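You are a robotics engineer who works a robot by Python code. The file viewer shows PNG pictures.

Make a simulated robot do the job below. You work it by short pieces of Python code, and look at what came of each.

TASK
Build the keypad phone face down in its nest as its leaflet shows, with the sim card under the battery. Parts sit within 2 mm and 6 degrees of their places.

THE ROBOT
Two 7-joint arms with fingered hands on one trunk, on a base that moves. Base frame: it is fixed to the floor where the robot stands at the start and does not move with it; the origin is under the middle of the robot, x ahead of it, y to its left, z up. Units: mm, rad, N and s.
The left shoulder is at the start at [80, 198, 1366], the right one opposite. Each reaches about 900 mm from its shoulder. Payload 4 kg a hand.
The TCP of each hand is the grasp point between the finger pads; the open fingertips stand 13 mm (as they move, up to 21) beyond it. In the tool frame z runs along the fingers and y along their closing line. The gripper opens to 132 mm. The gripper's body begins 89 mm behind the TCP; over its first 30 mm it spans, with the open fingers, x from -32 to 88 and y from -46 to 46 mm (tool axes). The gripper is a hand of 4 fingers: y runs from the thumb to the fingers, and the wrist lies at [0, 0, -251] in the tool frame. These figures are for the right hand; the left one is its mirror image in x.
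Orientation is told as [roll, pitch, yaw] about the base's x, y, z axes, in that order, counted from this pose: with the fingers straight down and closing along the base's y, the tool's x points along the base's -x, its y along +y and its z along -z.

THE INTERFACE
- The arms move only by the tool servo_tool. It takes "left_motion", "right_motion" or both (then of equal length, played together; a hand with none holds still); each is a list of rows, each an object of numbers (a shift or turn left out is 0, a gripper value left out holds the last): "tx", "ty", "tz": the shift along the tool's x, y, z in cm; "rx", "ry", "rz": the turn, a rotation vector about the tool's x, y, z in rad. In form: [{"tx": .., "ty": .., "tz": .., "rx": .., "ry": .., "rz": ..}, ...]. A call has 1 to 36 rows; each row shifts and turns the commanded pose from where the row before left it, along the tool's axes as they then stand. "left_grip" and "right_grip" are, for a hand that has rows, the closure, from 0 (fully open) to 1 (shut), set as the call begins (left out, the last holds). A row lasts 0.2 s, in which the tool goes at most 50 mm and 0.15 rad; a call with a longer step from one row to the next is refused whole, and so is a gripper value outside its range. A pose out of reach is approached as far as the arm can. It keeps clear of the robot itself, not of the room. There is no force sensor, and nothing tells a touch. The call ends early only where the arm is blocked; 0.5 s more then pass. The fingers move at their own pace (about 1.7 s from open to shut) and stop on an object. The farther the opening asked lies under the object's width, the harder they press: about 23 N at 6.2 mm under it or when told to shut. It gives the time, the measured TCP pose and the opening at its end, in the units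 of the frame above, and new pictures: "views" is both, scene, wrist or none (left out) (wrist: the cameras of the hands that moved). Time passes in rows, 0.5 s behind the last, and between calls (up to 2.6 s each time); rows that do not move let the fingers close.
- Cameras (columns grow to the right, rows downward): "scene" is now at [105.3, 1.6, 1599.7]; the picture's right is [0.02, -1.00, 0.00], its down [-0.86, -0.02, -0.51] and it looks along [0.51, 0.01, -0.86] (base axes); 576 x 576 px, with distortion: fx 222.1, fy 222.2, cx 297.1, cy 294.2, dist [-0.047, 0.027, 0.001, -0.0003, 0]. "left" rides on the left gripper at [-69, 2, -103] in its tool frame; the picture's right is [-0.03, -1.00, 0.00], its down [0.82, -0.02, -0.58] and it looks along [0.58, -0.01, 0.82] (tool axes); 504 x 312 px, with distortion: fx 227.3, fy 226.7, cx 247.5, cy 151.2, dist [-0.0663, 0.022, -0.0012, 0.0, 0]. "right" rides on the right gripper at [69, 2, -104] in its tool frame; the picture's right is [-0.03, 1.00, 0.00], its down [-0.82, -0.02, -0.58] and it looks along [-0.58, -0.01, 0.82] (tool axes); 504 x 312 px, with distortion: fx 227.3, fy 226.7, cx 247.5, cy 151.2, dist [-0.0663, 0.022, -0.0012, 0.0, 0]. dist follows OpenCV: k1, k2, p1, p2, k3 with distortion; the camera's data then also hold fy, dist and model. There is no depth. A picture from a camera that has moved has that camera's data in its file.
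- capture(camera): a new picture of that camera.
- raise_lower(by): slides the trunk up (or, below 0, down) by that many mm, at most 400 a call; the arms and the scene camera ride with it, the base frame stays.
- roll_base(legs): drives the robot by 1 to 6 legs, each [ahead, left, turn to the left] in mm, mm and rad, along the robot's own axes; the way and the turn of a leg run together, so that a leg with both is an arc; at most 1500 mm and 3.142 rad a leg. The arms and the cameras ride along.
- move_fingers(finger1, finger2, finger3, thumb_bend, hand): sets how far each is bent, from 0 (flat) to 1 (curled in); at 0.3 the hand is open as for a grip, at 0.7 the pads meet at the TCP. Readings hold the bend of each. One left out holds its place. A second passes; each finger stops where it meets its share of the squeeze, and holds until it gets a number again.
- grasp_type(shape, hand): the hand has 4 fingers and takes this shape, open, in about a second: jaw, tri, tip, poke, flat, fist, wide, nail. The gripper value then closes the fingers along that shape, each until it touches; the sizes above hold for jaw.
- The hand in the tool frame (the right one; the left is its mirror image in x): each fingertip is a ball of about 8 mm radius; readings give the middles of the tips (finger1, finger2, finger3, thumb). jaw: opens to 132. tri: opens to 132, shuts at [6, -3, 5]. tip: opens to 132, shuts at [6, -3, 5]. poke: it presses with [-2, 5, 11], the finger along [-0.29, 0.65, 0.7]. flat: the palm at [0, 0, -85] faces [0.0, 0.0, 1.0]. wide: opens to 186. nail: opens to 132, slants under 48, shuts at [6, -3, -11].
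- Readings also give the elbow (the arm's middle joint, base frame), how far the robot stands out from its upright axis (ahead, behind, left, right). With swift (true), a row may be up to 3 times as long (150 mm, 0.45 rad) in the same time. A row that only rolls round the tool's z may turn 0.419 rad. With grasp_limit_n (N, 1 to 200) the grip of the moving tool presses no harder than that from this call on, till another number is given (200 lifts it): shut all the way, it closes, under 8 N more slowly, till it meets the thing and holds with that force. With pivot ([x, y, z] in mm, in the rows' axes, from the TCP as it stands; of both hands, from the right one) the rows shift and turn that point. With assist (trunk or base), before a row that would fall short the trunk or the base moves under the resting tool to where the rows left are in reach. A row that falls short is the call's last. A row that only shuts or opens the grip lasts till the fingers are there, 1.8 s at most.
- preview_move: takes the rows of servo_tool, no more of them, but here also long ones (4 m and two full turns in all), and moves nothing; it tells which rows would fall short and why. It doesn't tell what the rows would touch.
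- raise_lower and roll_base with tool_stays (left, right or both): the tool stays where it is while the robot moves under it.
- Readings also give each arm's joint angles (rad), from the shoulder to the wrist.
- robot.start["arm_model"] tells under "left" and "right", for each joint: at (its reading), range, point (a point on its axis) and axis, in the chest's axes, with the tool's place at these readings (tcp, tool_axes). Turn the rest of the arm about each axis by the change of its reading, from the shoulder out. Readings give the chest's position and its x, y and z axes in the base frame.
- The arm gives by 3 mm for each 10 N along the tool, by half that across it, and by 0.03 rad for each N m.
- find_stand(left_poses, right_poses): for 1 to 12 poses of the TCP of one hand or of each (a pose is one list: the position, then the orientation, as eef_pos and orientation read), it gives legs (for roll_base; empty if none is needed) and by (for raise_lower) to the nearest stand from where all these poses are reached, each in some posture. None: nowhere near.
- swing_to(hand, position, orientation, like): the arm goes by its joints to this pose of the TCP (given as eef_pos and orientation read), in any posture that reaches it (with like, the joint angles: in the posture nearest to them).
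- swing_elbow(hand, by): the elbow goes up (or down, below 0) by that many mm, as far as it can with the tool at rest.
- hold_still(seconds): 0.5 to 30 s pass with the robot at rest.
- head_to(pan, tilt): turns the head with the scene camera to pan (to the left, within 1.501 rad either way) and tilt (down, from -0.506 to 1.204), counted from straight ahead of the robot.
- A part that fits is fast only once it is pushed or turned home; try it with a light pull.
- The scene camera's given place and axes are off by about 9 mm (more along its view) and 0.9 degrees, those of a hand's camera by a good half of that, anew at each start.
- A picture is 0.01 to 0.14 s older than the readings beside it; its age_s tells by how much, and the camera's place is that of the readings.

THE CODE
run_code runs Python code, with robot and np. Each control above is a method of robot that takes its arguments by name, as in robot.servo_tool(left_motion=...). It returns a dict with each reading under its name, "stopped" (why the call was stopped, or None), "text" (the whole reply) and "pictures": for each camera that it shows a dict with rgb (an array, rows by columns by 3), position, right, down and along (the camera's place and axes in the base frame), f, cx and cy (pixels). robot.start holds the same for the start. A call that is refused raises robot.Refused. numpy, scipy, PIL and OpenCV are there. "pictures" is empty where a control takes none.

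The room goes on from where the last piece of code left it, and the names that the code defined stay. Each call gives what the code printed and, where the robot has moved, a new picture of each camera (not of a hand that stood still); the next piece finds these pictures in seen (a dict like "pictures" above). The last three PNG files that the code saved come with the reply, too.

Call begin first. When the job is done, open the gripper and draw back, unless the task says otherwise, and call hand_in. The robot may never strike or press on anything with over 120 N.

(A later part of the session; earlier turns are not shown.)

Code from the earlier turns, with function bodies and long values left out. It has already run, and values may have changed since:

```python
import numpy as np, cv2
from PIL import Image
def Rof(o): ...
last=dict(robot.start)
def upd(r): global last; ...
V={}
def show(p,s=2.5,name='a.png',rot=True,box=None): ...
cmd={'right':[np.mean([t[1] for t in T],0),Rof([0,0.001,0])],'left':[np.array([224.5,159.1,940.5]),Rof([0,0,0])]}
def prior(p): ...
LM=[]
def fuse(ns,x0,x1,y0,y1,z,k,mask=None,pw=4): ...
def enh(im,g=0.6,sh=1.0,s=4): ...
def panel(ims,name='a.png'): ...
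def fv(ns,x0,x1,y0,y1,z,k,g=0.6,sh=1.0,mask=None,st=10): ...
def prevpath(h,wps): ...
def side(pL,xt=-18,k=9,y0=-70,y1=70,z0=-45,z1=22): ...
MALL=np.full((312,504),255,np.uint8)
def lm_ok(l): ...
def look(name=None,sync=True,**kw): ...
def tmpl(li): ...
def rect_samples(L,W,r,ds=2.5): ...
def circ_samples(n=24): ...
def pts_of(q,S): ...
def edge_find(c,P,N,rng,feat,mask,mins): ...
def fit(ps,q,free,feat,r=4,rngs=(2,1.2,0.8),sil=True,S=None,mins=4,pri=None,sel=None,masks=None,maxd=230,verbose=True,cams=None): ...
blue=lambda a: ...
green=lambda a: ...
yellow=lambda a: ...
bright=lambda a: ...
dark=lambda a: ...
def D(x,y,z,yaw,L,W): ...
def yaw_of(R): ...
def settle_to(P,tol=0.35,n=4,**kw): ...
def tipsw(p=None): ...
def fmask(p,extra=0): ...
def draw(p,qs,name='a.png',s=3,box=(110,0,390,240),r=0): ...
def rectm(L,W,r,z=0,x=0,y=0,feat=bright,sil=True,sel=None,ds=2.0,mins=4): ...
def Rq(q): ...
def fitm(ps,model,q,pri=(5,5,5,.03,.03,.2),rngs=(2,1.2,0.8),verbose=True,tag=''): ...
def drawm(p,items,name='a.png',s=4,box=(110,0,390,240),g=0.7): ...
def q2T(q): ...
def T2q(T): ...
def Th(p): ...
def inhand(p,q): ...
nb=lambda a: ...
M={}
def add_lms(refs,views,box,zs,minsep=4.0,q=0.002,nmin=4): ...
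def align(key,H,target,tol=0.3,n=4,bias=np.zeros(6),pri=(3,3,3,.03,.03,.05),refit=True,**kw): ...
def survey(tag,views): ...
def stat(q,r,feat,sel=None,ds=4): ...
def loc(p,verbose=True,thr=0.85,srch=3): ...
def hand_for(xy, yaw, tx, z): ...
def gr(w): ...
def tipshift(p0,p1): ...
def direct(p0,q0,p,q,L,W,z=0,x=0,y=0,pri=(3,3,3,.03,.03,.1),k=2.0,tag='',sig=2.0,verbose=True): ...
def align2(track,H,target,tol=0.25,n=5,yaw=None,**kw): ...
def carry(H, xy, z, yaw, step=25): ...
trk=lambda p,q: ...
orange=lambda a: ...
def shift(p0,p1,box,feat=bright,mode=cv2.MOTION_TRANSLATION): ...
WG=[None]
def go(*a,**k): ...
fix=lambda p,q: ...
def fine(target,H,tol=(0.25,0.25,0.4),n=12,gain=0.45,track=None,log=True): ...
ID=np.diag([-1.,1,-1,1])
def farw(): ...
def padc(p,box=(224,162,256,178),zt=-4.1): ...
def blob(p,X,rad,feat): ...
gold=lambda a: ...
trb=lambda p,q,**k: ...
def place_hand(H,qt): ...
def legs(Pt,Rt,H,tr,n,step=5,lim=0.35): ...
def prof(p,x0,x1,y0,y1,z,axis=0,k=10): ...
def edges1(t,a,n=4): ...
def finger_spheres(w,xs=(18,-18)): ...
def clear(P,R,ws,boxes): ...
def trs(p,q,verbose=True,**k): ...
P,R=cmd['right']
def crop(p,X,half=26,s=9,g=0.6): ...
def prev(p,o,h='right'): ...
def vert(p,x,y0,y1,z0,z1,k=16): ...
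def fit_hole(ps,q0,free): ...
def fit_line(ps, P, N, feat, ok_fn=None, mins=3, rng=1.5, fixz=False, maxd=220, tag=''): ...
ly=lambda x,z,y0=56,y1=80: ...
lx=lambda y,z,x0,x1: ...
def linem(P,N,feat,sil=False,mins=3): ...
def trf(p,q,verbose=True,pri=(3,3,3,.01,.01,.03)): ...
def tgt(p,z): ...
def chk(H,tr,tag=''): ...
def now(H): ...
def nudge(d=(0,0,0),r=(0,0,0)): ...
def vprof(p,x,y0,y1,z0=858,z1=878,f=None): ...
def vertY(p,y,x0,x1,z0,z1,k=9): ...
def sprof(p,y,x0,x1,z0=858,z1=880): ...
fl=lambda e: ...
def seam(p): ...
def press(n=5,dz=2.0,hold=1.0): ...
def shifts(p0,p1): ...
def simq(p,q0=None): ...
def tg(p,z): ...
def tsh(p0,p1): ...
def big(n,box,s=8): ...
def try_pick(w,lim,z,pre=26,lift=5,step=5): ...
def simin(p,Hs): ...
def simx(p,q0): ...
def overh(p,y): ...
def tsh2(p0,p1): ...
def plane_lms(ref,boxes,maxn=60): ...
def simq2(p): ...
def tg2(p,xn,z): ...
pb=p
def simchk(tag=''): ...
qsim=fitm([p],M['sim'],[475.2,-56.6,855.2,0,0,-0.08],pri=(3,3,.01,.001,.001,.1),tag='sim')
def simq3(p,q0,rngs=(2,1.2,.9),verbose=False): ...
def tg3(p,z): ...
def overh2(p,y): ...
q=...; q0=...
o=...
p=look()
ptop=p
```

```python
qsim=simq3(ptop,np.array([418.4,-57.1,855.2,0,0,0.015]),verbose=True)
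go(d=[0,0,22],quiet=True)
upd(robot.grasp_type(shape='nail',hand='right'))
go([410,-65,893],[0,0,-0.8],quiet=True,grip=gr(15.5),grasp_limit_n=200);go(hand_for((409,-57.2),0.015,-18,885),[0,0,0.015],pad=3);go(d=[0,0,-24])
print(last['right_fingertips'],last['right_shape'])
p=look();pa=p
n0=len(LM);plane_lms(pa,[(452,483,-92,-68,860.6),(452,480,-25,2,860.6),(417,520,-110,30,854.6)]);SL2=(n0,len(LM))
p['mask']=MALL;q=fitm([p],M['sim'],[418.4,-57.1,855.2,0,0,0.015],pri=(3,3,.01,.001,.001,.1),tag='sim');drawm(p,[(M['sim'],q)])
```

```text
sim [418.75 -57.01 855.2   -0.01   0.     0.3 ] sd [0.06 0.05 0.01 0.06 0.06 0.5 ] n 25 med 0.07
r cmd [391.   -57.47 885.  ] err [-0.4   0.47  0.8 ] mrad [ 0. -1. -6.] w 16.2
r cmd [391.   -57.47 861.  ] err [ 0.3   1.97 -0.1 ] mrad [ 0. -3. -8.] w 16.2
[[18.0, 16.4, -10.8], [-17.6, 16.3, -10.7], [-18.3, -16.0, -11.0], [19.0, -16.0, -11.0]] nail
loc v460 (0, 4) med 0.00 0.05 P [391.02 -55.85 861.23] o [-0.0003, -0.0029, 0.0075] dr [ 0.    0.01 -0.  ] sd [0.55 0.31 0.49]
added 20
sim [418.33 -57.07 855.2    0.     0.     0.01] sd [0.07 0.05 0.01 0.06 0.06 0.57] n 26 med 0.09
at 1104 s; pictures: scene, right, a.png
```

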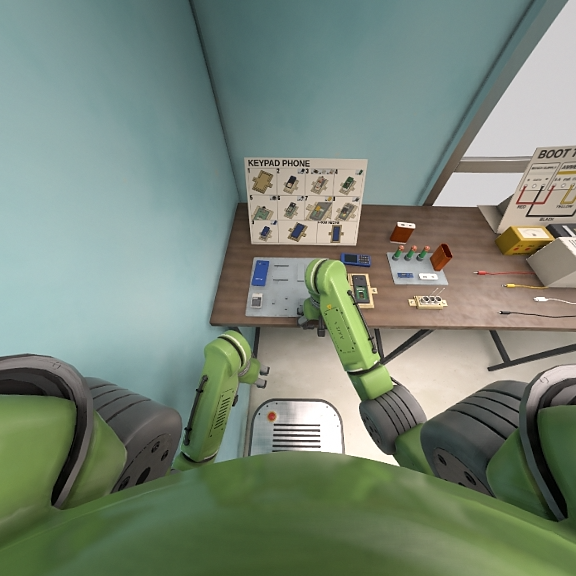

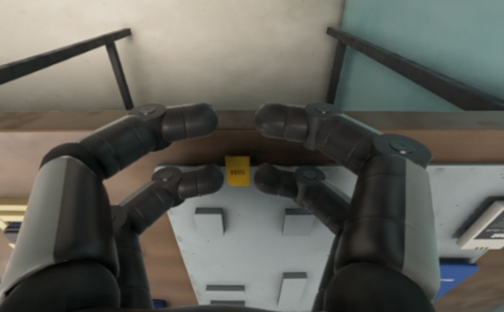

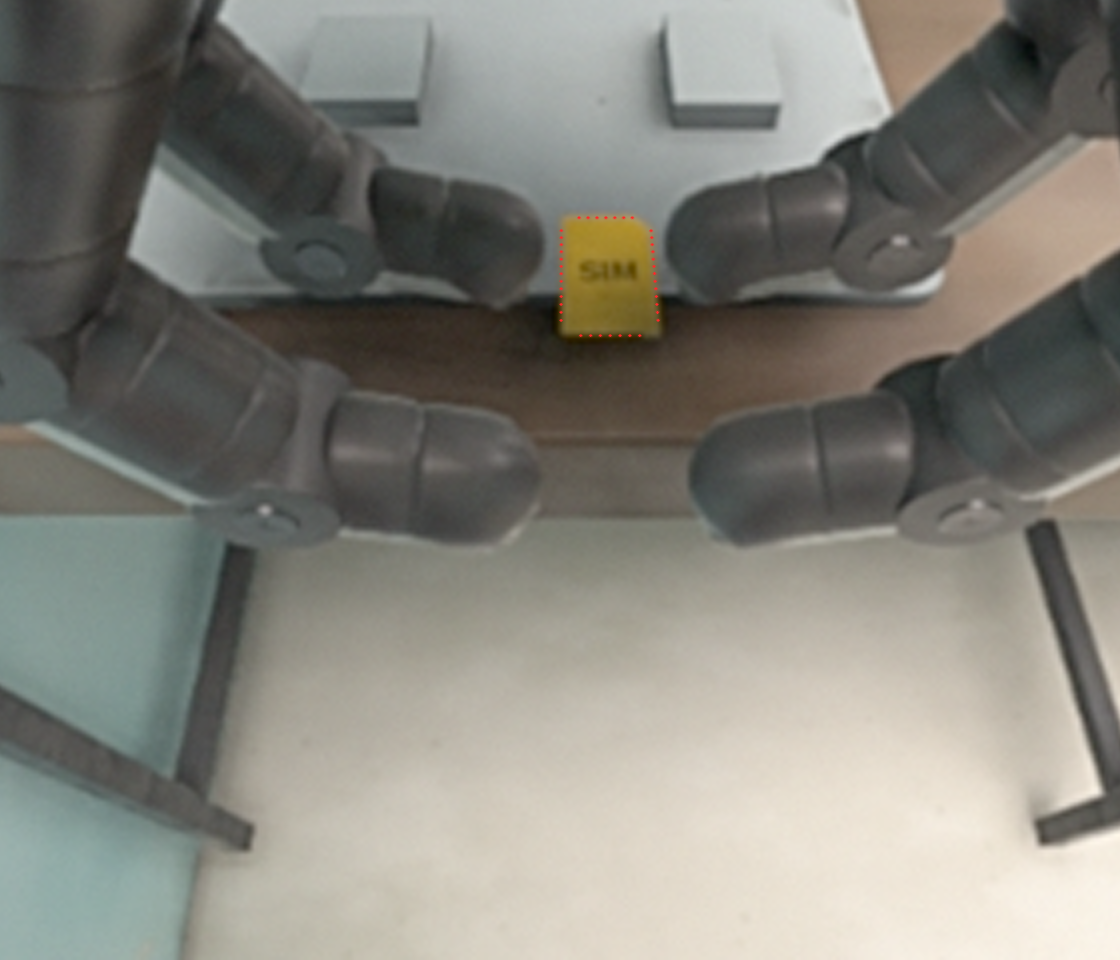

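```python
qsim=q.copy();qsim[5]=0.005;pb_old=pb
def tg2(p,xn,z):
    q=simq2(p);y=yaw_of(p['est'][1]);print('    dr',p['est'][0]-prior(p)[0],p['nlm']);return hand_for((xn,q[1]-0.1),y,-17.9,z)
p,_,_=fine(lambda p:tg2(p,409.0,853),ID,tol=(.7,.5,.9),n=4)
p,_,_=fine(lambda p:tg2(p,409.0,849.4),ID,tol=(.5,.5,.3),n=9,gain=0.4)
q=simq2(p);print(q,inhand(p,q)[:3,3],prior(p)[0],last['right_fingertips'])
for k in(pb_old,p):
    y=k['est'][0][1];t,g=prof(k,365,400,y-5,y+5,851.9);t2,g2=prof(k,408,422,y+42,y+50,854.45);print(k['name'],k['est'][0],fl(edges1(t,np.log(g.mean(1)+1)*100,3)),fl(edges1(t2,np.log(g2.mean(1)+1)*100,2)))
Image.fromarray(np.vstack([drawm(k,[],s=8,box=(175,155,305,210),name=None) for k in(pb_old,p)])).save('a.png')
```

```text
dr [-0.    0.01  0.01] (13, 4)
0 err [ 0.08 -1.53 -8.24]  16.2
    dr [ 0.01 -0.2   0.96] (13, 4)
1 err [ 0.15 -0.3  -1.41] cmd [ 0.   -1.3  -7.01] got [-0.06 -1.17 -6.83] 16.2
    dr [0.52 0.51 0.83] (13, 3)
2 err [-0.33  0.37 -0.09] cmd [ 0.   0.  -1.2] got [ 0.48 -0.68 -1.32] 16.2
part [391.43 -57.7  853.09] [ 0.01 -0.05  0.39] hand [391.43 -57.7  853.09] nlm (13, 3)
    dr [0.5  0.51 0.85] (13, 3)
0 err [-0.31  0.38 -3.71]  16.2
    dr [-0.03 -0.31  0.12] (12, 3)
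1 err [ 0.75 -0.01 -0.95] cmd [-0.12  0.15 -3.15] got [-1.06  0.34 -2.76] 16.2
    dr [-0.27 -0.33  0.41] (12, 3)
2 err [ 0.13 -0.26 -0.23] cmd [ 0.3   0.   -0.38] got [ 0.62  0.23 -0.71] 16.2
part [390.97 -57.12 849.63] [-0.01 -0.08  0.46] hand [390.97 -57.12 849.63] nlm (12, 3)
[418.19 -57.14 855.2    0.     0.     0.01] [-27.23  -0.24  -5.53] [391.24 -56.79 849.23] [[18.0, 16.4, -10.8], [-17.6, 16.3, -10.7], [-18.3, -16.0, -11.0], [19.0, -16.0, -11.0]]
v444 [391.59  94.5  849.18] [(390.4, -8), (388.1, 13), (376.1, 36)] [(420.8, 23), (420.3, 24)]
v466 [390.97 -57.12 849.63] [(388.9, -18), (387.8, 26), (375.4, 32)] [(421.0, 17), (415.6, -17)]
at 1109 s; pictures: scene, right, a.png
```

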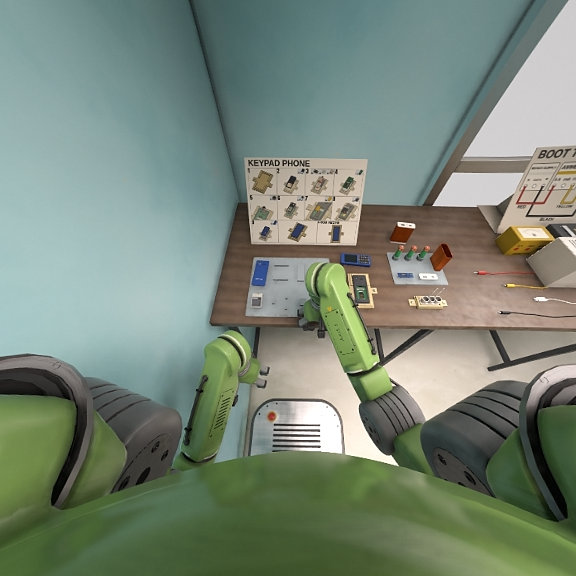

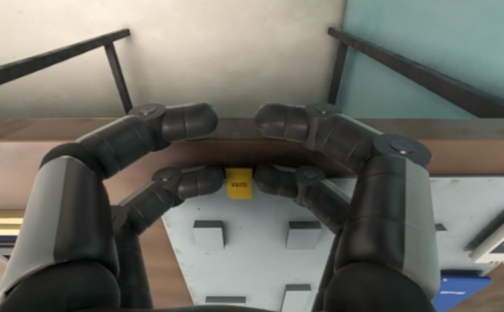

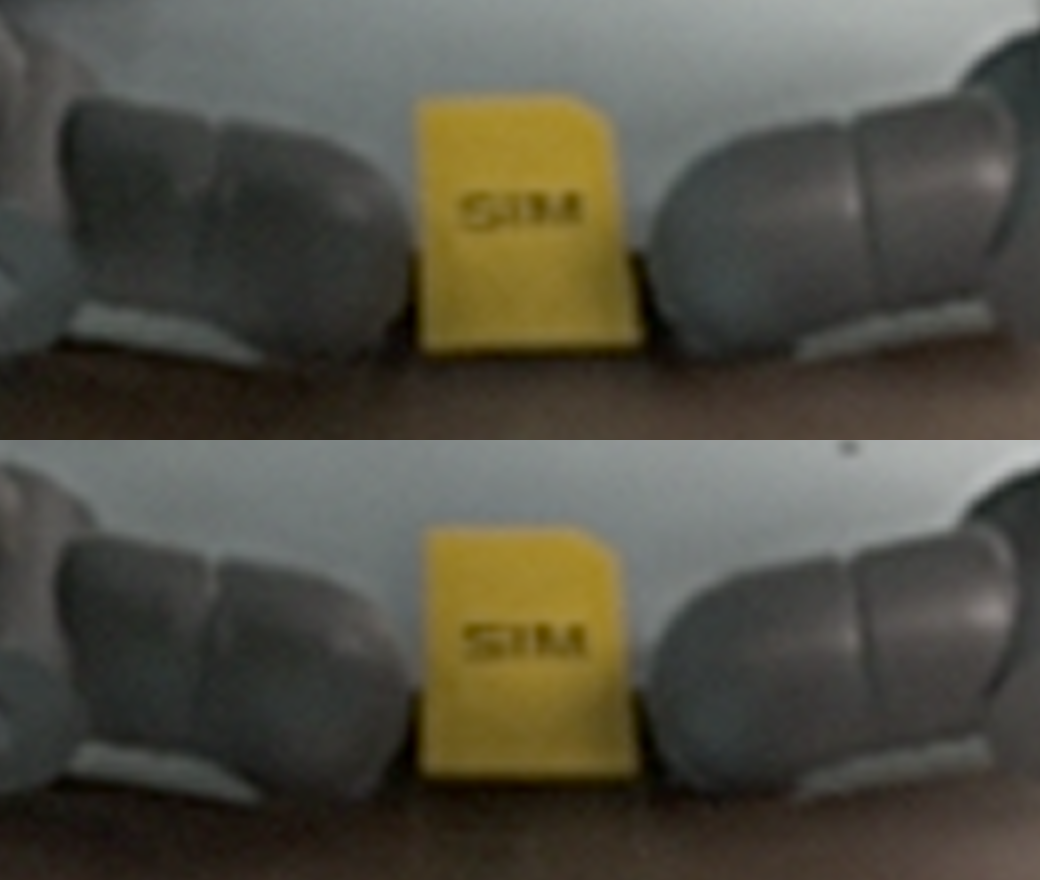

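```python
pb=p;qb0=q.copy()
go(d=[0,0,0],grip=gr(3.8),pad=12,grasp_limit_n=2.5);print(last['right_fingertips'])
pg=look()
go(d=[0,0,7],step=1.5);print(last['right_fingertips'])
p=look();print(shift(pg,p,(233,176,247,192)))
Image.fromarray(np.vstack([drawm(k,[],s=8,box=(175,155,305,210),name=None) for k in(pg,p)])).save('a.png')
```

```text
r cmd [390.97 -57.12 849.63] err [ 0.23  0.52 -0.13] mrad [ 0. -2. -1.] w 9.4
[[18.1, 10.8, -11.9], [-17.3, 12.1, -11.0], [-17.9, -11.8, -11.4], [19.4, -11.1, -11.8]]
loc v467 (9, 3) med 0.20 0.05 P [391.1  -57.09 849.77] o [-0.0002, -0.0027, 0.0079] dr [-0.15 -0.35  0.25] sd [0.29 0.11 0.21]
r cmd [391.1  -57.09 856.77] err [-0.2   0.09 -0.97] mrad [ 0. -0. -1.] w 9.4
[[18.1, 10.8, -11.9], [-17.3, 12.1, -11.0], [-17.9, -11.8, -11.4], [19.4, -11.1, -11.8]]
loc v468 (10, 3) med 0.12 0.07 P [391.6  -57.56 856.79] o [-0.0004, -0.0024, 0.0077] dr [-0.04 -0.21  0.63] sd [0.28 0.11 0.21]
[-0.19 -0.15  1.  ]
at 1114 s; pictures: scene, right, a.png
```

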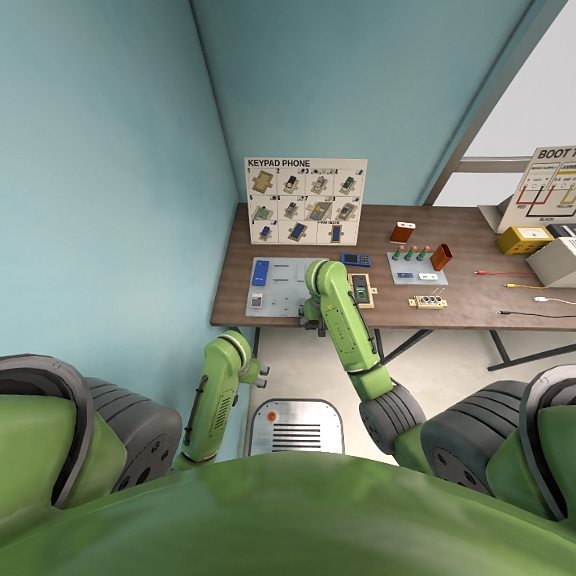

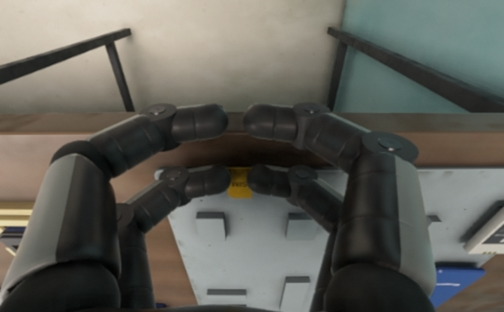

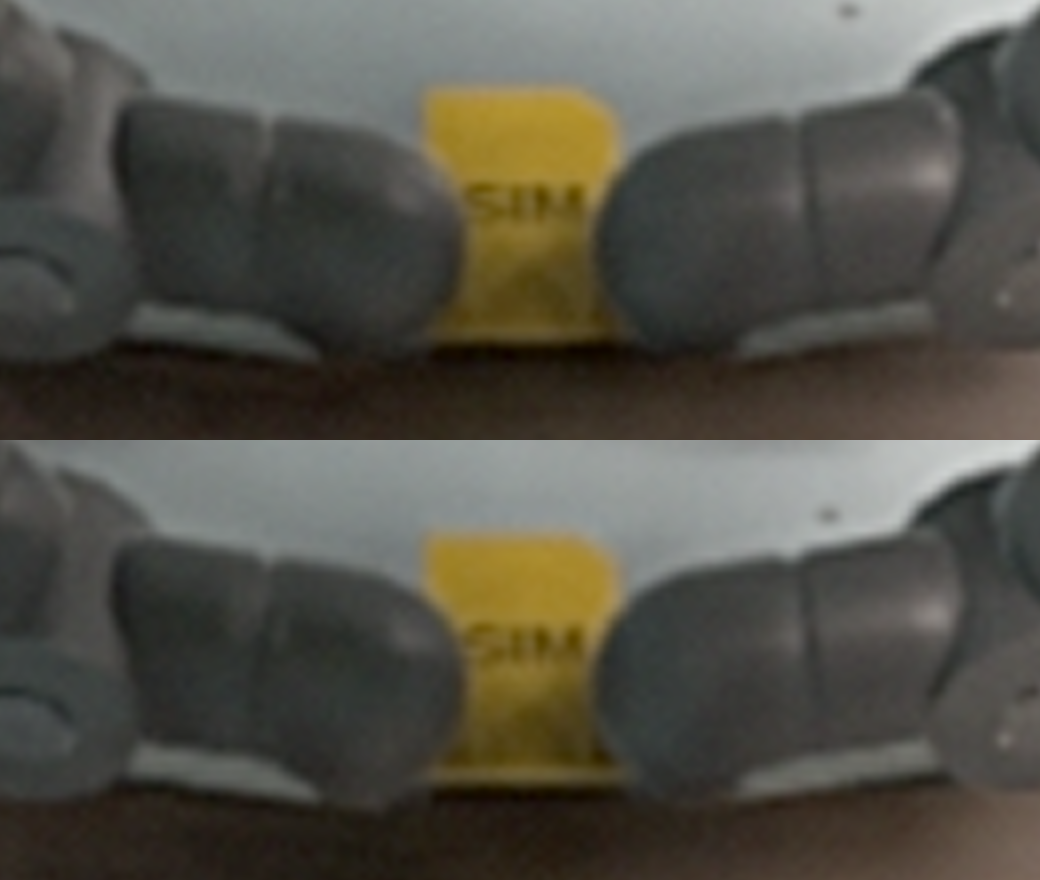

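```python
WG[0]=9.4;pl=p
go(d=[0,0,3],step=2,quiet=True);simchk('up')
go(d=[12,0,0],step=3,quiet=True);simchk('in')
for d in([0,-15,0],[0,15,0],[0,-15,0],[0,15,0]): go(d=d,step=6,quiet=True);p,s=simchk(str(d))
print(last['right_fingertips'])
drawm(p,[],s=8,box=(175,155,305,210))
```

```text
up [-0.21 -0.02  1.  ] 9.4
in [-0.31 -0.01  0.99] 9.4
[0, -15, 0] [-0.31 -0.01  0.99] 9.4
[0, 15, 0] [-0.31  0.05  0.99] 9.4
[0, -15, 0] [-0.26 -0.01  0.99] 9.4
[0, 15, 0] [-0.22  0.03  0.99] 9.4
[[18.1, 10.8, -11.9], [-17.3, 12.1, -11.0], [-17.9, -11.8, -11.4], [19.4, -11.1, -11.8]]
at 1123 s; pictures: scene, right, a.png
```

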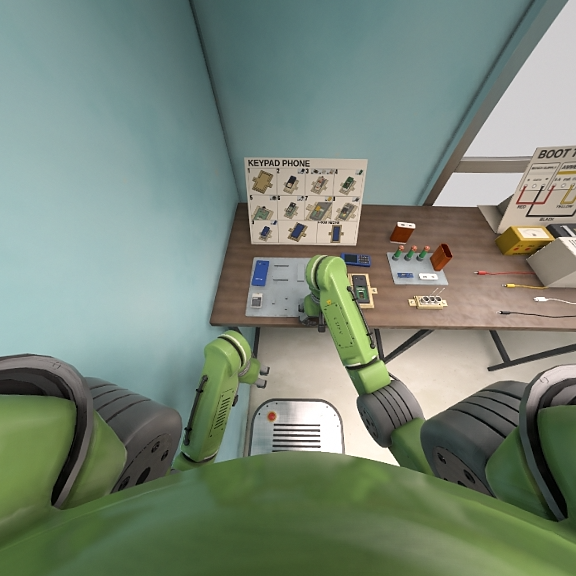

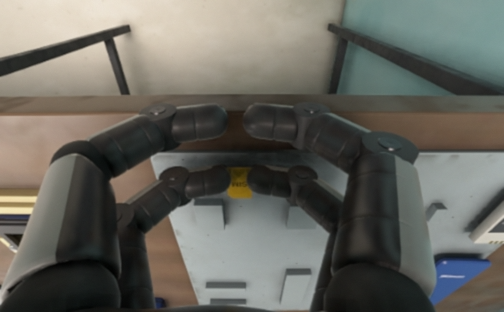

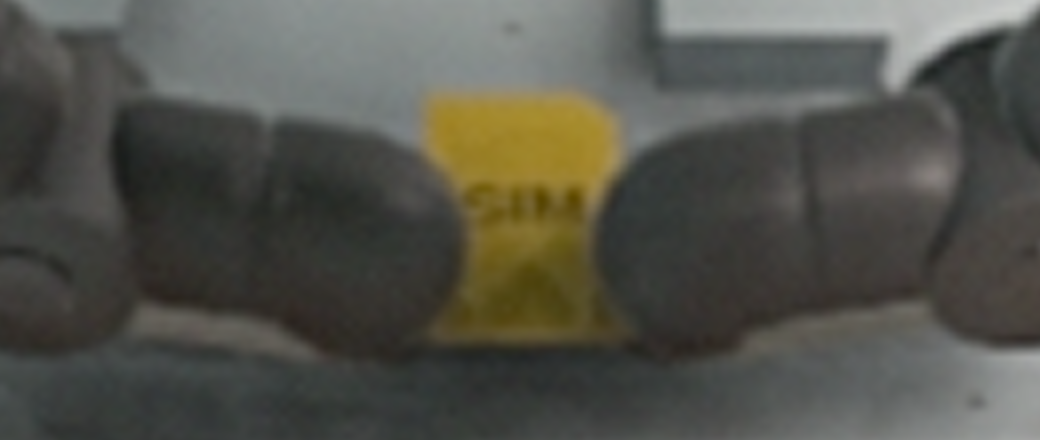

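```python
M['simh']=[rectm(25,15,3,feat=yellow,sil=False,ds=1.0,sel=lambda S:(S[:,2]>0.5)|((abs(S[:,3])>0.5)&(S[:,0]>0.42))),linem(ly(-12.5,0,-4,4.1),(-1,0,0),yellow,mins=2)]
def simhand(p,H,verbose=True,pri=(.25,2,1.5,.002,.1,.05)):
    # fit in a level frame fixed to the hand
    pp=dict(p);pp['est']=(np.array([0,0,0.]),Rof([0,0,0]));pp['mask']=MALL
    q=fitm([pp],M['simh'],T2q(Th(pp)@H),pri=pri,rngs=(1.5,.9,.7),tag='in hand',verbose=verbose);return inhand(pp,q)
T0=np.eye(4);T0[:3,:3]=Rof([0,0,0]);Hs=np.linalg.inv(T0)@q2T(np.array([27.1,-0.3,5.5,0,0.04,0]))
Hs=simhand(p,Hs)
pp=dict(pb);pp['est']=(np.zeros(3),Rof([0,0,0]));pp['mask']=MALL;fitm([pp],M['simh'],[27.1,-0.3,5.8,0,0,0],pri=(.25,2,1.5,.002,.1,.05),tag='pre-grip')
for i,(P,o) in enumerate([([415,-75,868],[0,0,0]),([435,-115,876],[0,0.06,0]),([450,-160,884],[0,0.15,0]),([462,-195,888],[0,0.22,0]),([467,-212.2,886],[0,0.24,0])]):
    go(P,o,step=5,rstep=0.015,quiet=True);p,s=simchk(str(i))
    if not np.hypot(s[0],s[1])<1.2: print('moved');break
p=look();Hs2=simhand(p,Hs);q=T2q(Th(p)@Hs);print(q[:3],np.degrees(q[3:]))
drawm(p,[(M['sim'],q)],s=6,box=(150,90,330,230))
```

```text
in hand [27.2  -0.19  4.52  0.01 -2.85  0.17] sd [0.24 0.12 0.26 0.11 0.28 0.78] n 25 med 0.06
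pre-grip [27.14  0.01  5.02  0.   -2.62 -1.52] sd [0.23 0.11 0.25 0.11 0.27 0.77] n 25 med 0.03
0 [-0.26  0.02  0.99] 9.4
1 [-0.3  -0.01  0.99] 9.4
2 [0.3  0.57 0.91] 9.4
3 [0.06 5.63 0.72] 9.4
moved
loc v469 (7, 38) med 0.64 0.07 P [ 463.27 -195.67  886.4 ] o [0.0026, 0.2181, 0.002] dr [ 0.16 -0.34 -0.01] sd [0.11 0.09 0.16]
in hand [27.15 -0.66  5.3   0.01 -8.7  -1.43] sd [0.23 0.13 0.25 0.11 0.35 0.92] n 24 med 0.06
[ 490.8  -195.82  884.92] [0.19 9.64 0.27]
at 1133 s; pictures: scene, right, a.png
```

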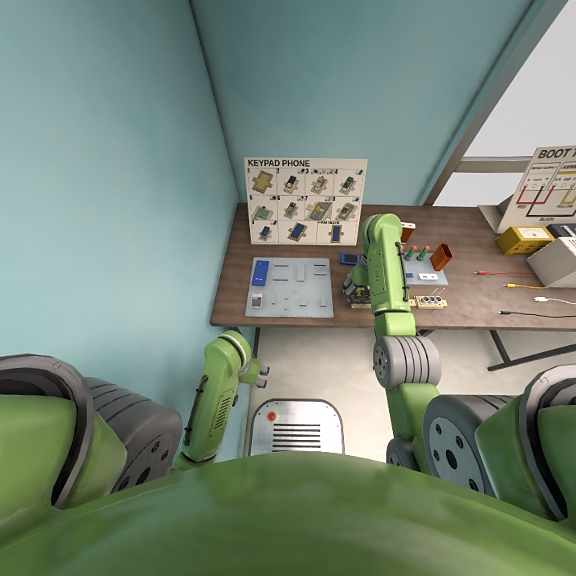

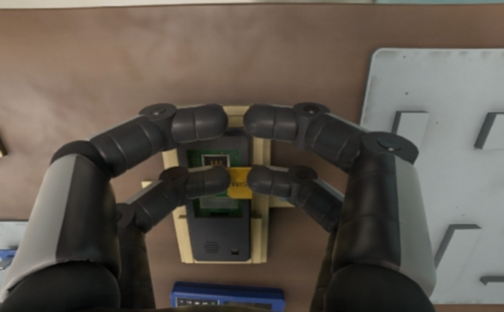

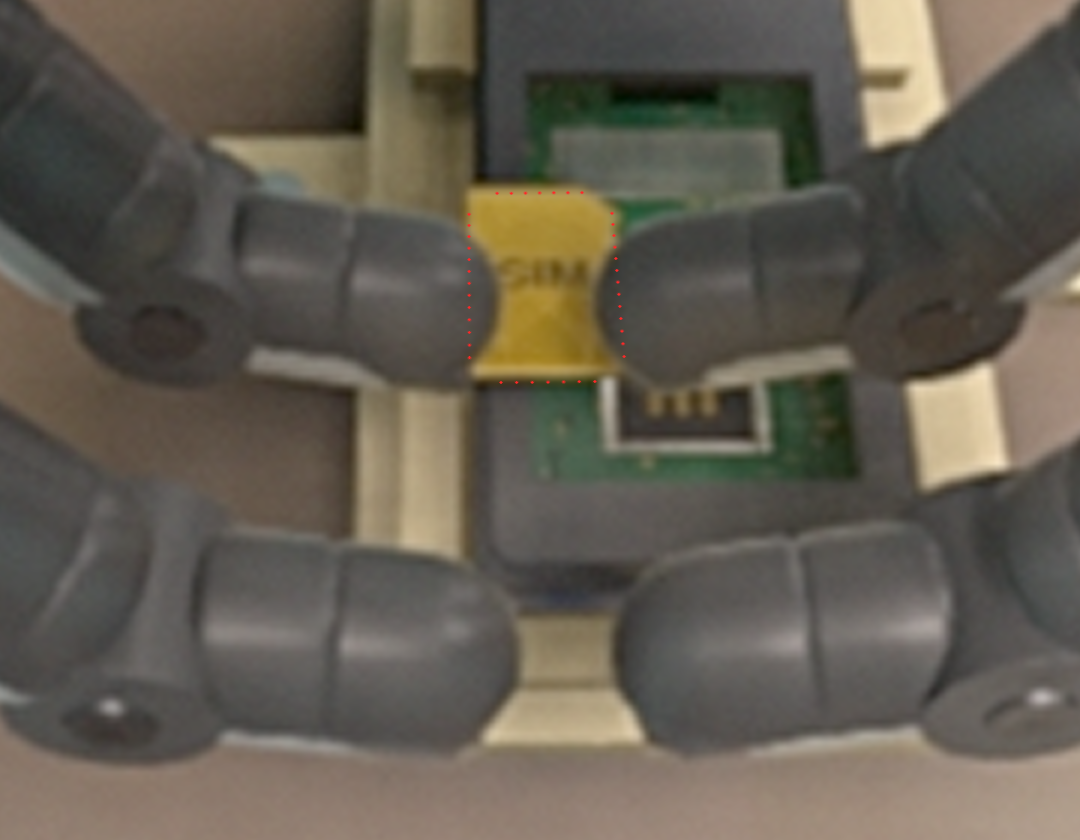

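```python
go([466,-212.2,884],[0,0.24,0],step=3,rstep=0.015,quiet=True);p=look()
RG=lambda a:(a[...,0]*0.299+a[...,1]*0.587+a[...,2]*0.114)
def rows(p,c0=235,c1=245):
    a=RG(p['rgb'].astype(np.float32))[158:208,c0:c1].mean(1);t=np.arange(158,207.01,0.1);from scipy.interpolate import CubicSpline
    return fl(edges1(t,CubicSpline(np.arange(158,208),a)(t),7))
for k in(pb,pl,V['v469'],p): print(k['name'],rows(k))
q=T2q(Th(p)@Hs);print(q[:3],np.degrees(q[3:]))
M['holder']=[rectm(25.9,16.1,1,ds=1.5)];qhold=np.array([494.6,-212.35,865.7,0,0,0])
drawm(p,[(M['holder'],qhold)],s=10,box=(185,125,295,220))
```

```text
loc v470 (6, 32) med 0.22 0.07 P [ 465.03 -212.4   884.35] o [0.0022, 0.2394, 0.0021] dr [ 0.17 -0.25  0.31] sd [0.11 0.08 0.17]
v466 [(160.4, -3), (167.7, 23), (179.5, 4), (182.2, -13), (184.4, 4), (186.5, 22), (198.6, -10)]
v468 [(166.6, 25), (168.8, -10), (176.8, 6), (179.0, 6), (181.6, -9), (186.4, 17), (197.3, 5)]
v469 [(162.5, -4), (164.3, -6), (166.8, 43), (168.7, -16), (181.6, -14), (186.4, 16), (198.3, -40)]
v470 [(160.4, 13), (165.0, -10), (166.8, 46), (168.8, -11), (181.6, -15), (186.4, 16), (198.6, -42)]
[ 492.52 -212.54  882.28] [ 0.17 10.87  0.28]
at 1135 s; pictures: scene, right, a.png
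```

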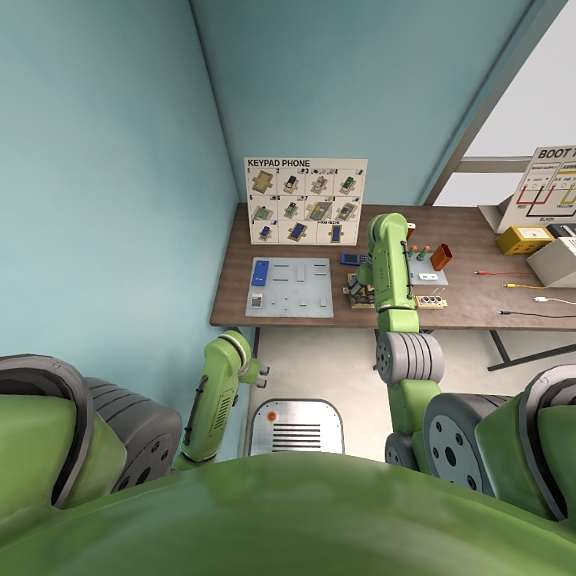

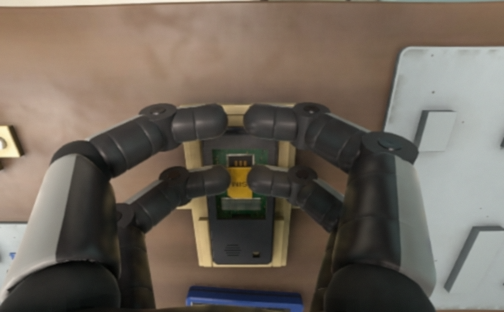

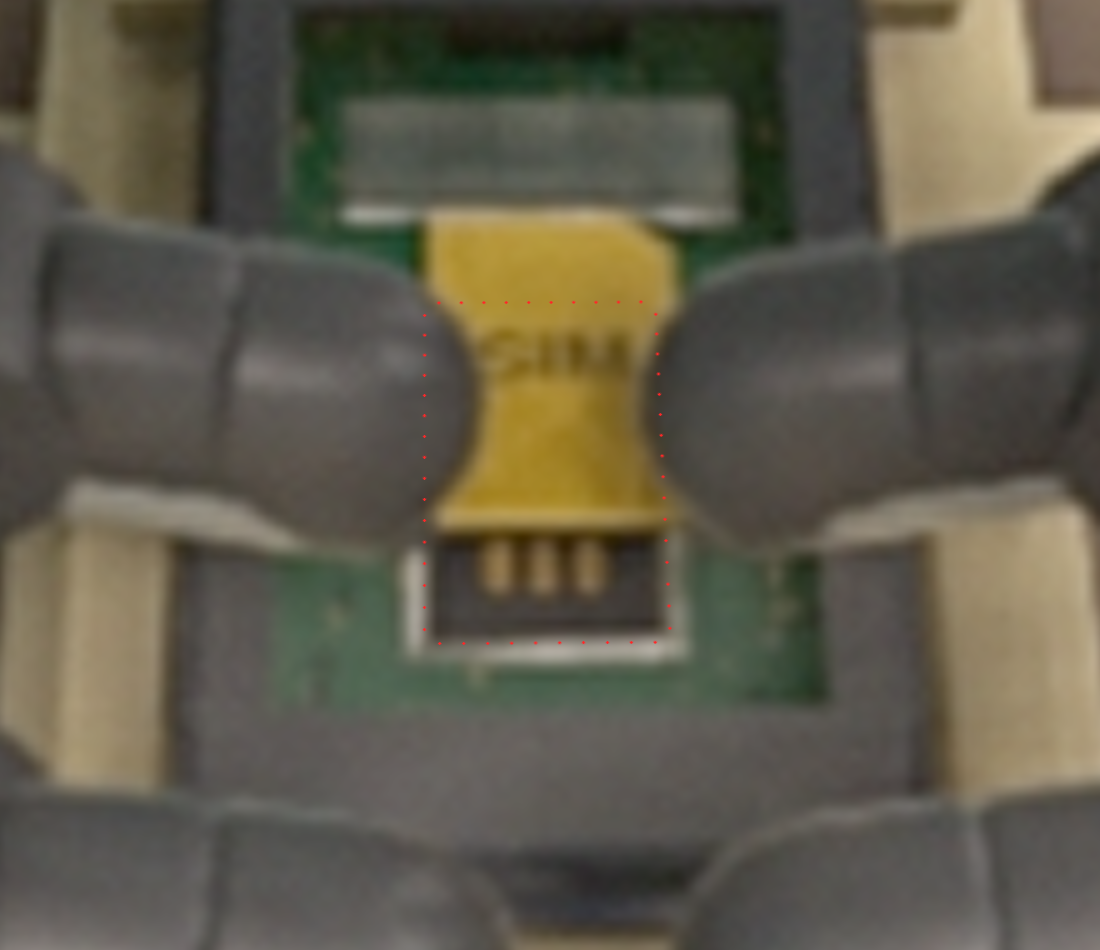

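```python
M['simL']=[linem(ly(12.5,0,-4,6.6),(1,0,0),RG),linem(lx(7.5,0,5,11.6),(0,1,0),RG),linem(lx(-7.5,0,5,9.1),(0,-1,0),RG),linem(ly(-12.5,-0.76,-4,4.1),(-1,0,0),RG)]
for m in M['simL']:
    P=m['P'];m['P']=np.linspace(P[0],P[-1],2*len(P)-1);m['N']=np.tile(m['N'][0],(len(m['P']),1))
def simhand(ps,H,verbose=True,pri=(.25,2,.4,.002,.1,.05)):
    L=[]
    for p in ps: pp=dict(p);pp['est']=(np.array([0,0,0.]),Rof([0,0,0]));pp['mask']=MALL;L.append(pp)
    q=fitm(L,M['simL'],T2q(Th(pp)@H),pri=pri,rngs=(1.0,.7),tag='in hand',verbose=verbose);return inhand(pp,q)
Hs0=np.linalg.inv(T0)@q2T(np.array([27.2,-0.3,5.6,0,0.0,0]))
Hs=simhand([V['v469']],Hs0);Hs=simhand([p],Hs0)
def Fof(H): F=H.copy();F[:3,3]=(H@np.array([12.5,0,-0.76,1]))[:3];return F
go(o=[0,0.30,0],rstep=0.015,quiet=True)
p,q,_=fine([504.5,-212.35,871.5],Fof(Hs),tol=(.6,.4,.8),n=4)
Hs1=simhand([p],Hs0)
drawm(p,[(M['holder'],qhold),(M['simL'],T2q(Th(p)@Hs1))],s=10,box=(185,125,295,220))
```

```text
in hand [27.1  -0.09  5.81  0.01 -0.85 -0.6 ] sd [0.2  0.1  0.22 0.11 0.22 0.63] n 32 med 0.04
in hand [27.16 -0.06  5.89  0.01 -1.55 -0.3 ] sd [0.2  0.09 0.21 0.11 0.22 0.59] n 32 med 0.04
0 err [-0.23  0.4  -6.35]  9.4
1 err [-0.2  -0.11 -0.63] cmd [ 0.    0.18 -5.4 ] got [-0.03  0.51 -5.72] 9.4
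part [ 504.7  -212.24  872.13] [-0.04 15.71 -0.32] hand [ 465.18 -212.1   878.68] nlm (9, 26)
in hand [27.27 -0.57  5.69 -0.01 -1.79 -0.75] sd [0.2  0.11 0.22 0.11 0.23 0.65] n 31 med 0.05
at 1138 s; pictures: scene, right, a.png
```

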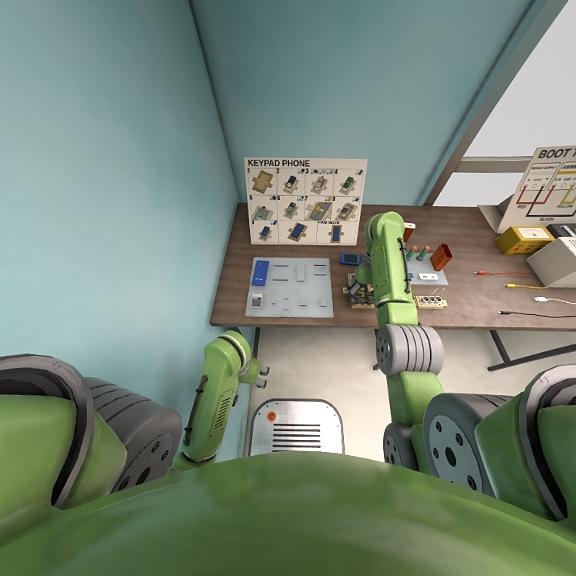

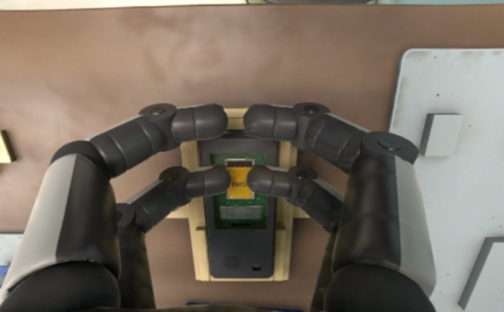

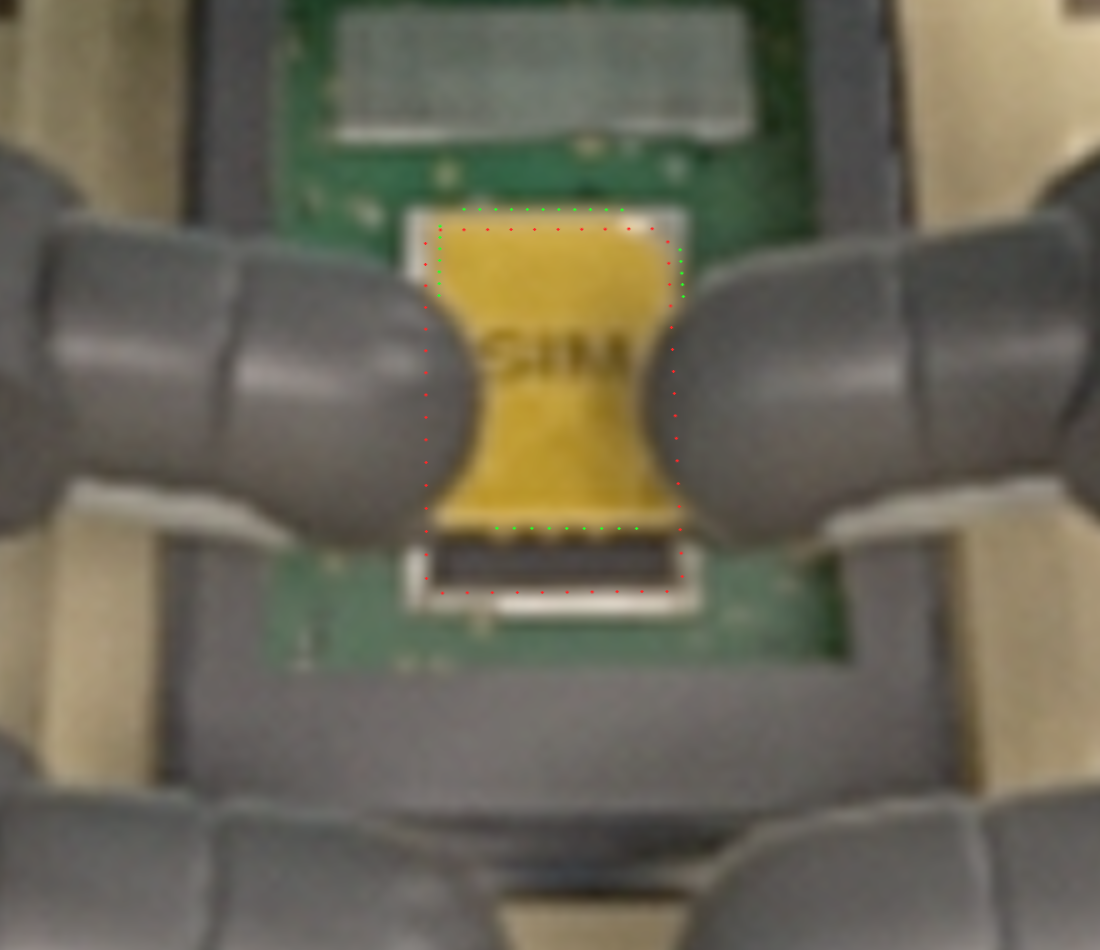

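```python
HF=Fof(Hs)
p,q,_=fine([505.3,-212.35,867.0],HF,tol=(.5,.3,.5),n=6);print(rows(p))
a=drawm(p,[(M['holder'],qhold)],s=8,box=(205,150,275,215),name=None)
p,q,_=fine([505.3,-212.35,865.4],HF,tol=(.5,.3,.35),n=6);print(rows(p))
b=drawm(p,[(M['holder'],qhold)],s=8,box=(205,150,275,215),name=None);panel([a,b]);print(last['right_fingertips'])
```

```text
0 err [ 0.6  -0.11 -5.13]  9.4
1 err [ 0.61 -0.   -1.32] cmd [ 0.27  0.   -4.36] got [-0.01 -0.11 -3.81] 9.4
2 err [ 0.23  0.07 -0.1 ] cmd [ 0.28  0.   -1.12] got [ 0.38 -0.07 -1.21] 9.4
part [ 505.07 -212.42  867.1 ] [-0.04 15.74 -0.27] hand [ 465.56 -212.32  873.68] nlm (10, 23)
[(161.1, 41), (163.0, -52), (167.1, 40), (186.4, 17), (198.0, -42), (199.8, 66), (202.0, -60)]
0 err [ 0.23  0.07 -1.7 ]  9.4
1 err [-0.29 -0.03 -1.33] cmd [ 0.    0.   -1.45] got [ 0.53  0.09 -0.37] 9.5
2 err [-0.48 -0.1  -0.93] cmd [ 0.    0.   -1.13] got [ 0.19  0.07 -0.4 ] 9.8
3 err [-0.49 -0.1  -0.91] cmd [-0.22  0.   -0.42] got [ 0.01 -0.   -0.02] 9.8
4 err [-0.33 -0.13 -1.01] cmd [-0.22  0.   -0.41] got [-0.16  0.03  0.1 ] 9.8
5 err [-0.45 -0.16 -0.83] cmd [-0.15  0.   -0.46] got [ 0.12  0.03 -0.18] 9.7
part [ 505.75 -212.19  866.23] [-0.06 15.21 -0.2 ] hand [ 466.18 -212.14  872.45] nlm (9, 23)
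[(161.3, 46), (163.6, -54), (168.1, 38), (187.5, 18), (198.7, -25), (200.5, 38), (202.7, -48)]
[[18.1, 10.8, -11.9], [-18.0, 12.3, -12.3], [-18.4, -11.9, -11.6], [19.4, -11.1, -11.8]]
at 1145 s; pictures: scene, right, a.png
```

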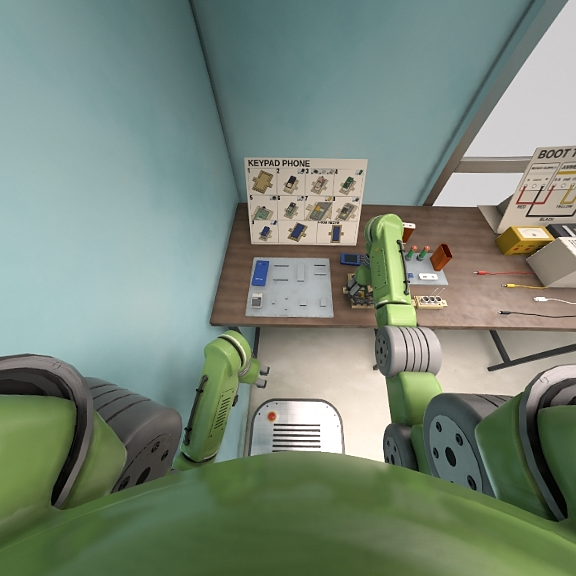

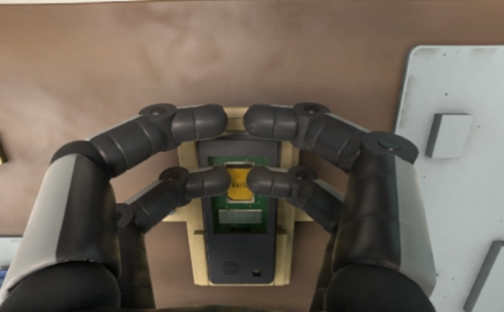

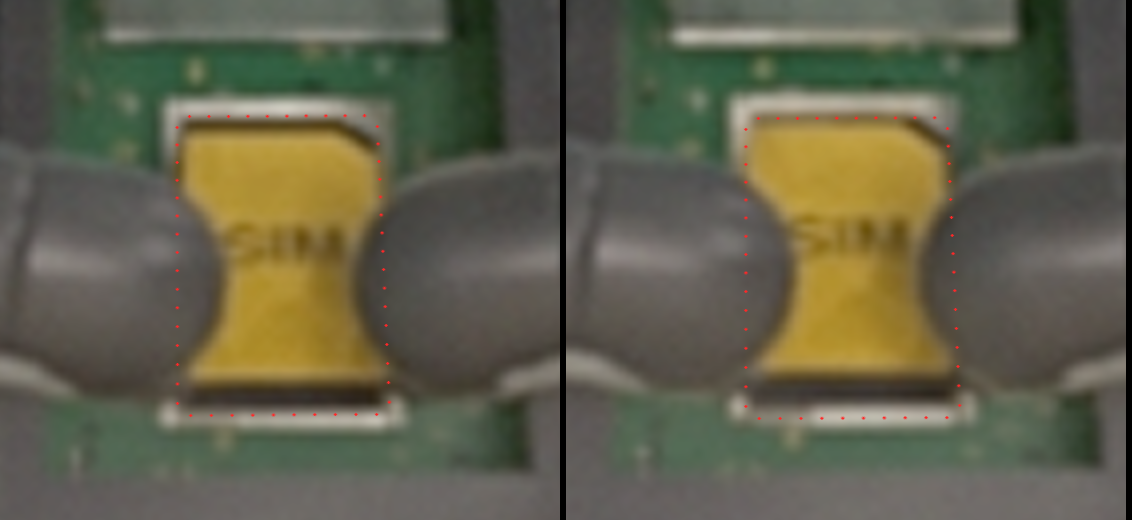

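```python
go(d=[0,0,6],step=1.5,quiet=True);p=look();print(rows(p),last['right_fingertips'])
P,R=cmd['right'];F=P+R@HF[:3,3];R2=Rof([0.001,0.40,0.004]);F2=np.array([504.3,-212.35,870.0]);P2=F2-R2@HF[:3,3];print(F,P2)
print(prev(P2,[0.001,0.40,0.004]),last['right_joint angles'])
```

```text
Traceback (most recent call last):
  File "code180", line 1, in <module>
    go(d=[0,0,6],step=1.5,quiet=True);p=look();print(rows(p),last['right_fingertips'])
    ~~^^^^^^^^^^^^^^^^^^^^^^^^^^^^^^^
  File "code51", line 7, in go
    w=WG[0];WG[0]=None;raise RuntimeError('opening changed from %s to %s'%(w,r['right_width']))
                       ^^^^^^^^^^^^^^^^^^^^^^^^^^^^^^^^^^^^^^^^^^^^^^^^^^^^^^^^^^^^^^^^^^^^^^^^
RuntimeError: opening changed from 9.4 to 5.3
at 1148 s; pictures: scene, right
```

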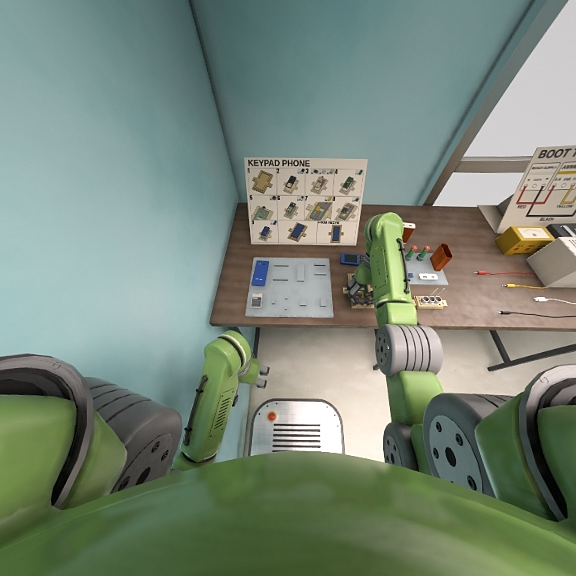

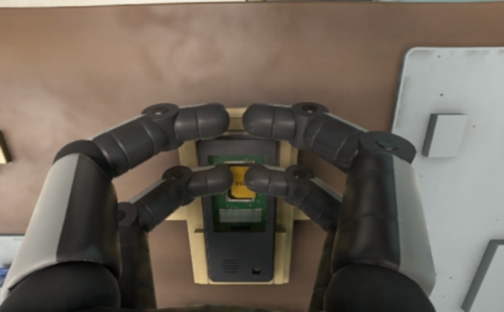

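```python
p=look();a=drawm(p,[(M['holder'],qhold)],s=8,box=(205,150,275,215),name=None)
go(d=[0,0,22],step=3,quiet=True);go(o=[0,0.1,0],quiet=True,grasp_limit_n=200)
upd(robot.grasp_type(shape='wide',hand='right'))
ps=survey('si',[([480,-213,892],[0,0.1,0]),([520,-213,888],[0,0.1,0]),([535,-175,892],[0,0.1,0]),([535,-245,894],[0,0.1,0])])
ims=[crop(k,[494.6,-212.35,865.5],32,8,0.7) for k in ps]
Image.fromarray(np.vstack([np.hstack(ims[:2]),np.hstack(ims[2:])])).save('a.png');Image.fromarray(a).save('b.png')
```

```text
loc v482 (11, 23) med 0.70 0.04 P [ 465.74 -211.93  875.14] o [-0.0009, 0.3027, 0.0012] dr [0.34 0.22 0.43] sd [0.12 0.08 0.18]
loc si0 (57, 115) med 0.55 0.08 P [ 479.91 -213.35  891.33] o [0.0035, 0.1031, 0.0008] dr [-0.61 -0.36 -0.64] sd [0.05 0.04 0.09]
loc si1 (64, 124) med 0.48 0.08 P [ 520.13 -213.57  887.38] o [0.003, 0.1054, 0.0011] dr [-0.45 -0.37 -0.24] sd [0.05 0.04 0.07]
loc si2 (73, 72) med 0.43 0.07 P [ 534.75 -174.62  891.76] o [0.0009, 0.1001, 0.0013] dr [-0.76  0.41  0.23] sd [0.05 0.05 0.09]
loc si3 (67, 94) med 0.40 0.09 P [ 534.42 -244.43  894.48] o [-0.0006, 0.0991, 0.0006] dr [-0.19 -0.68  0.38] sd [0.05 0.04 0.08]
at 1159 s; pictures: scene, right, a.png, b.png
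```

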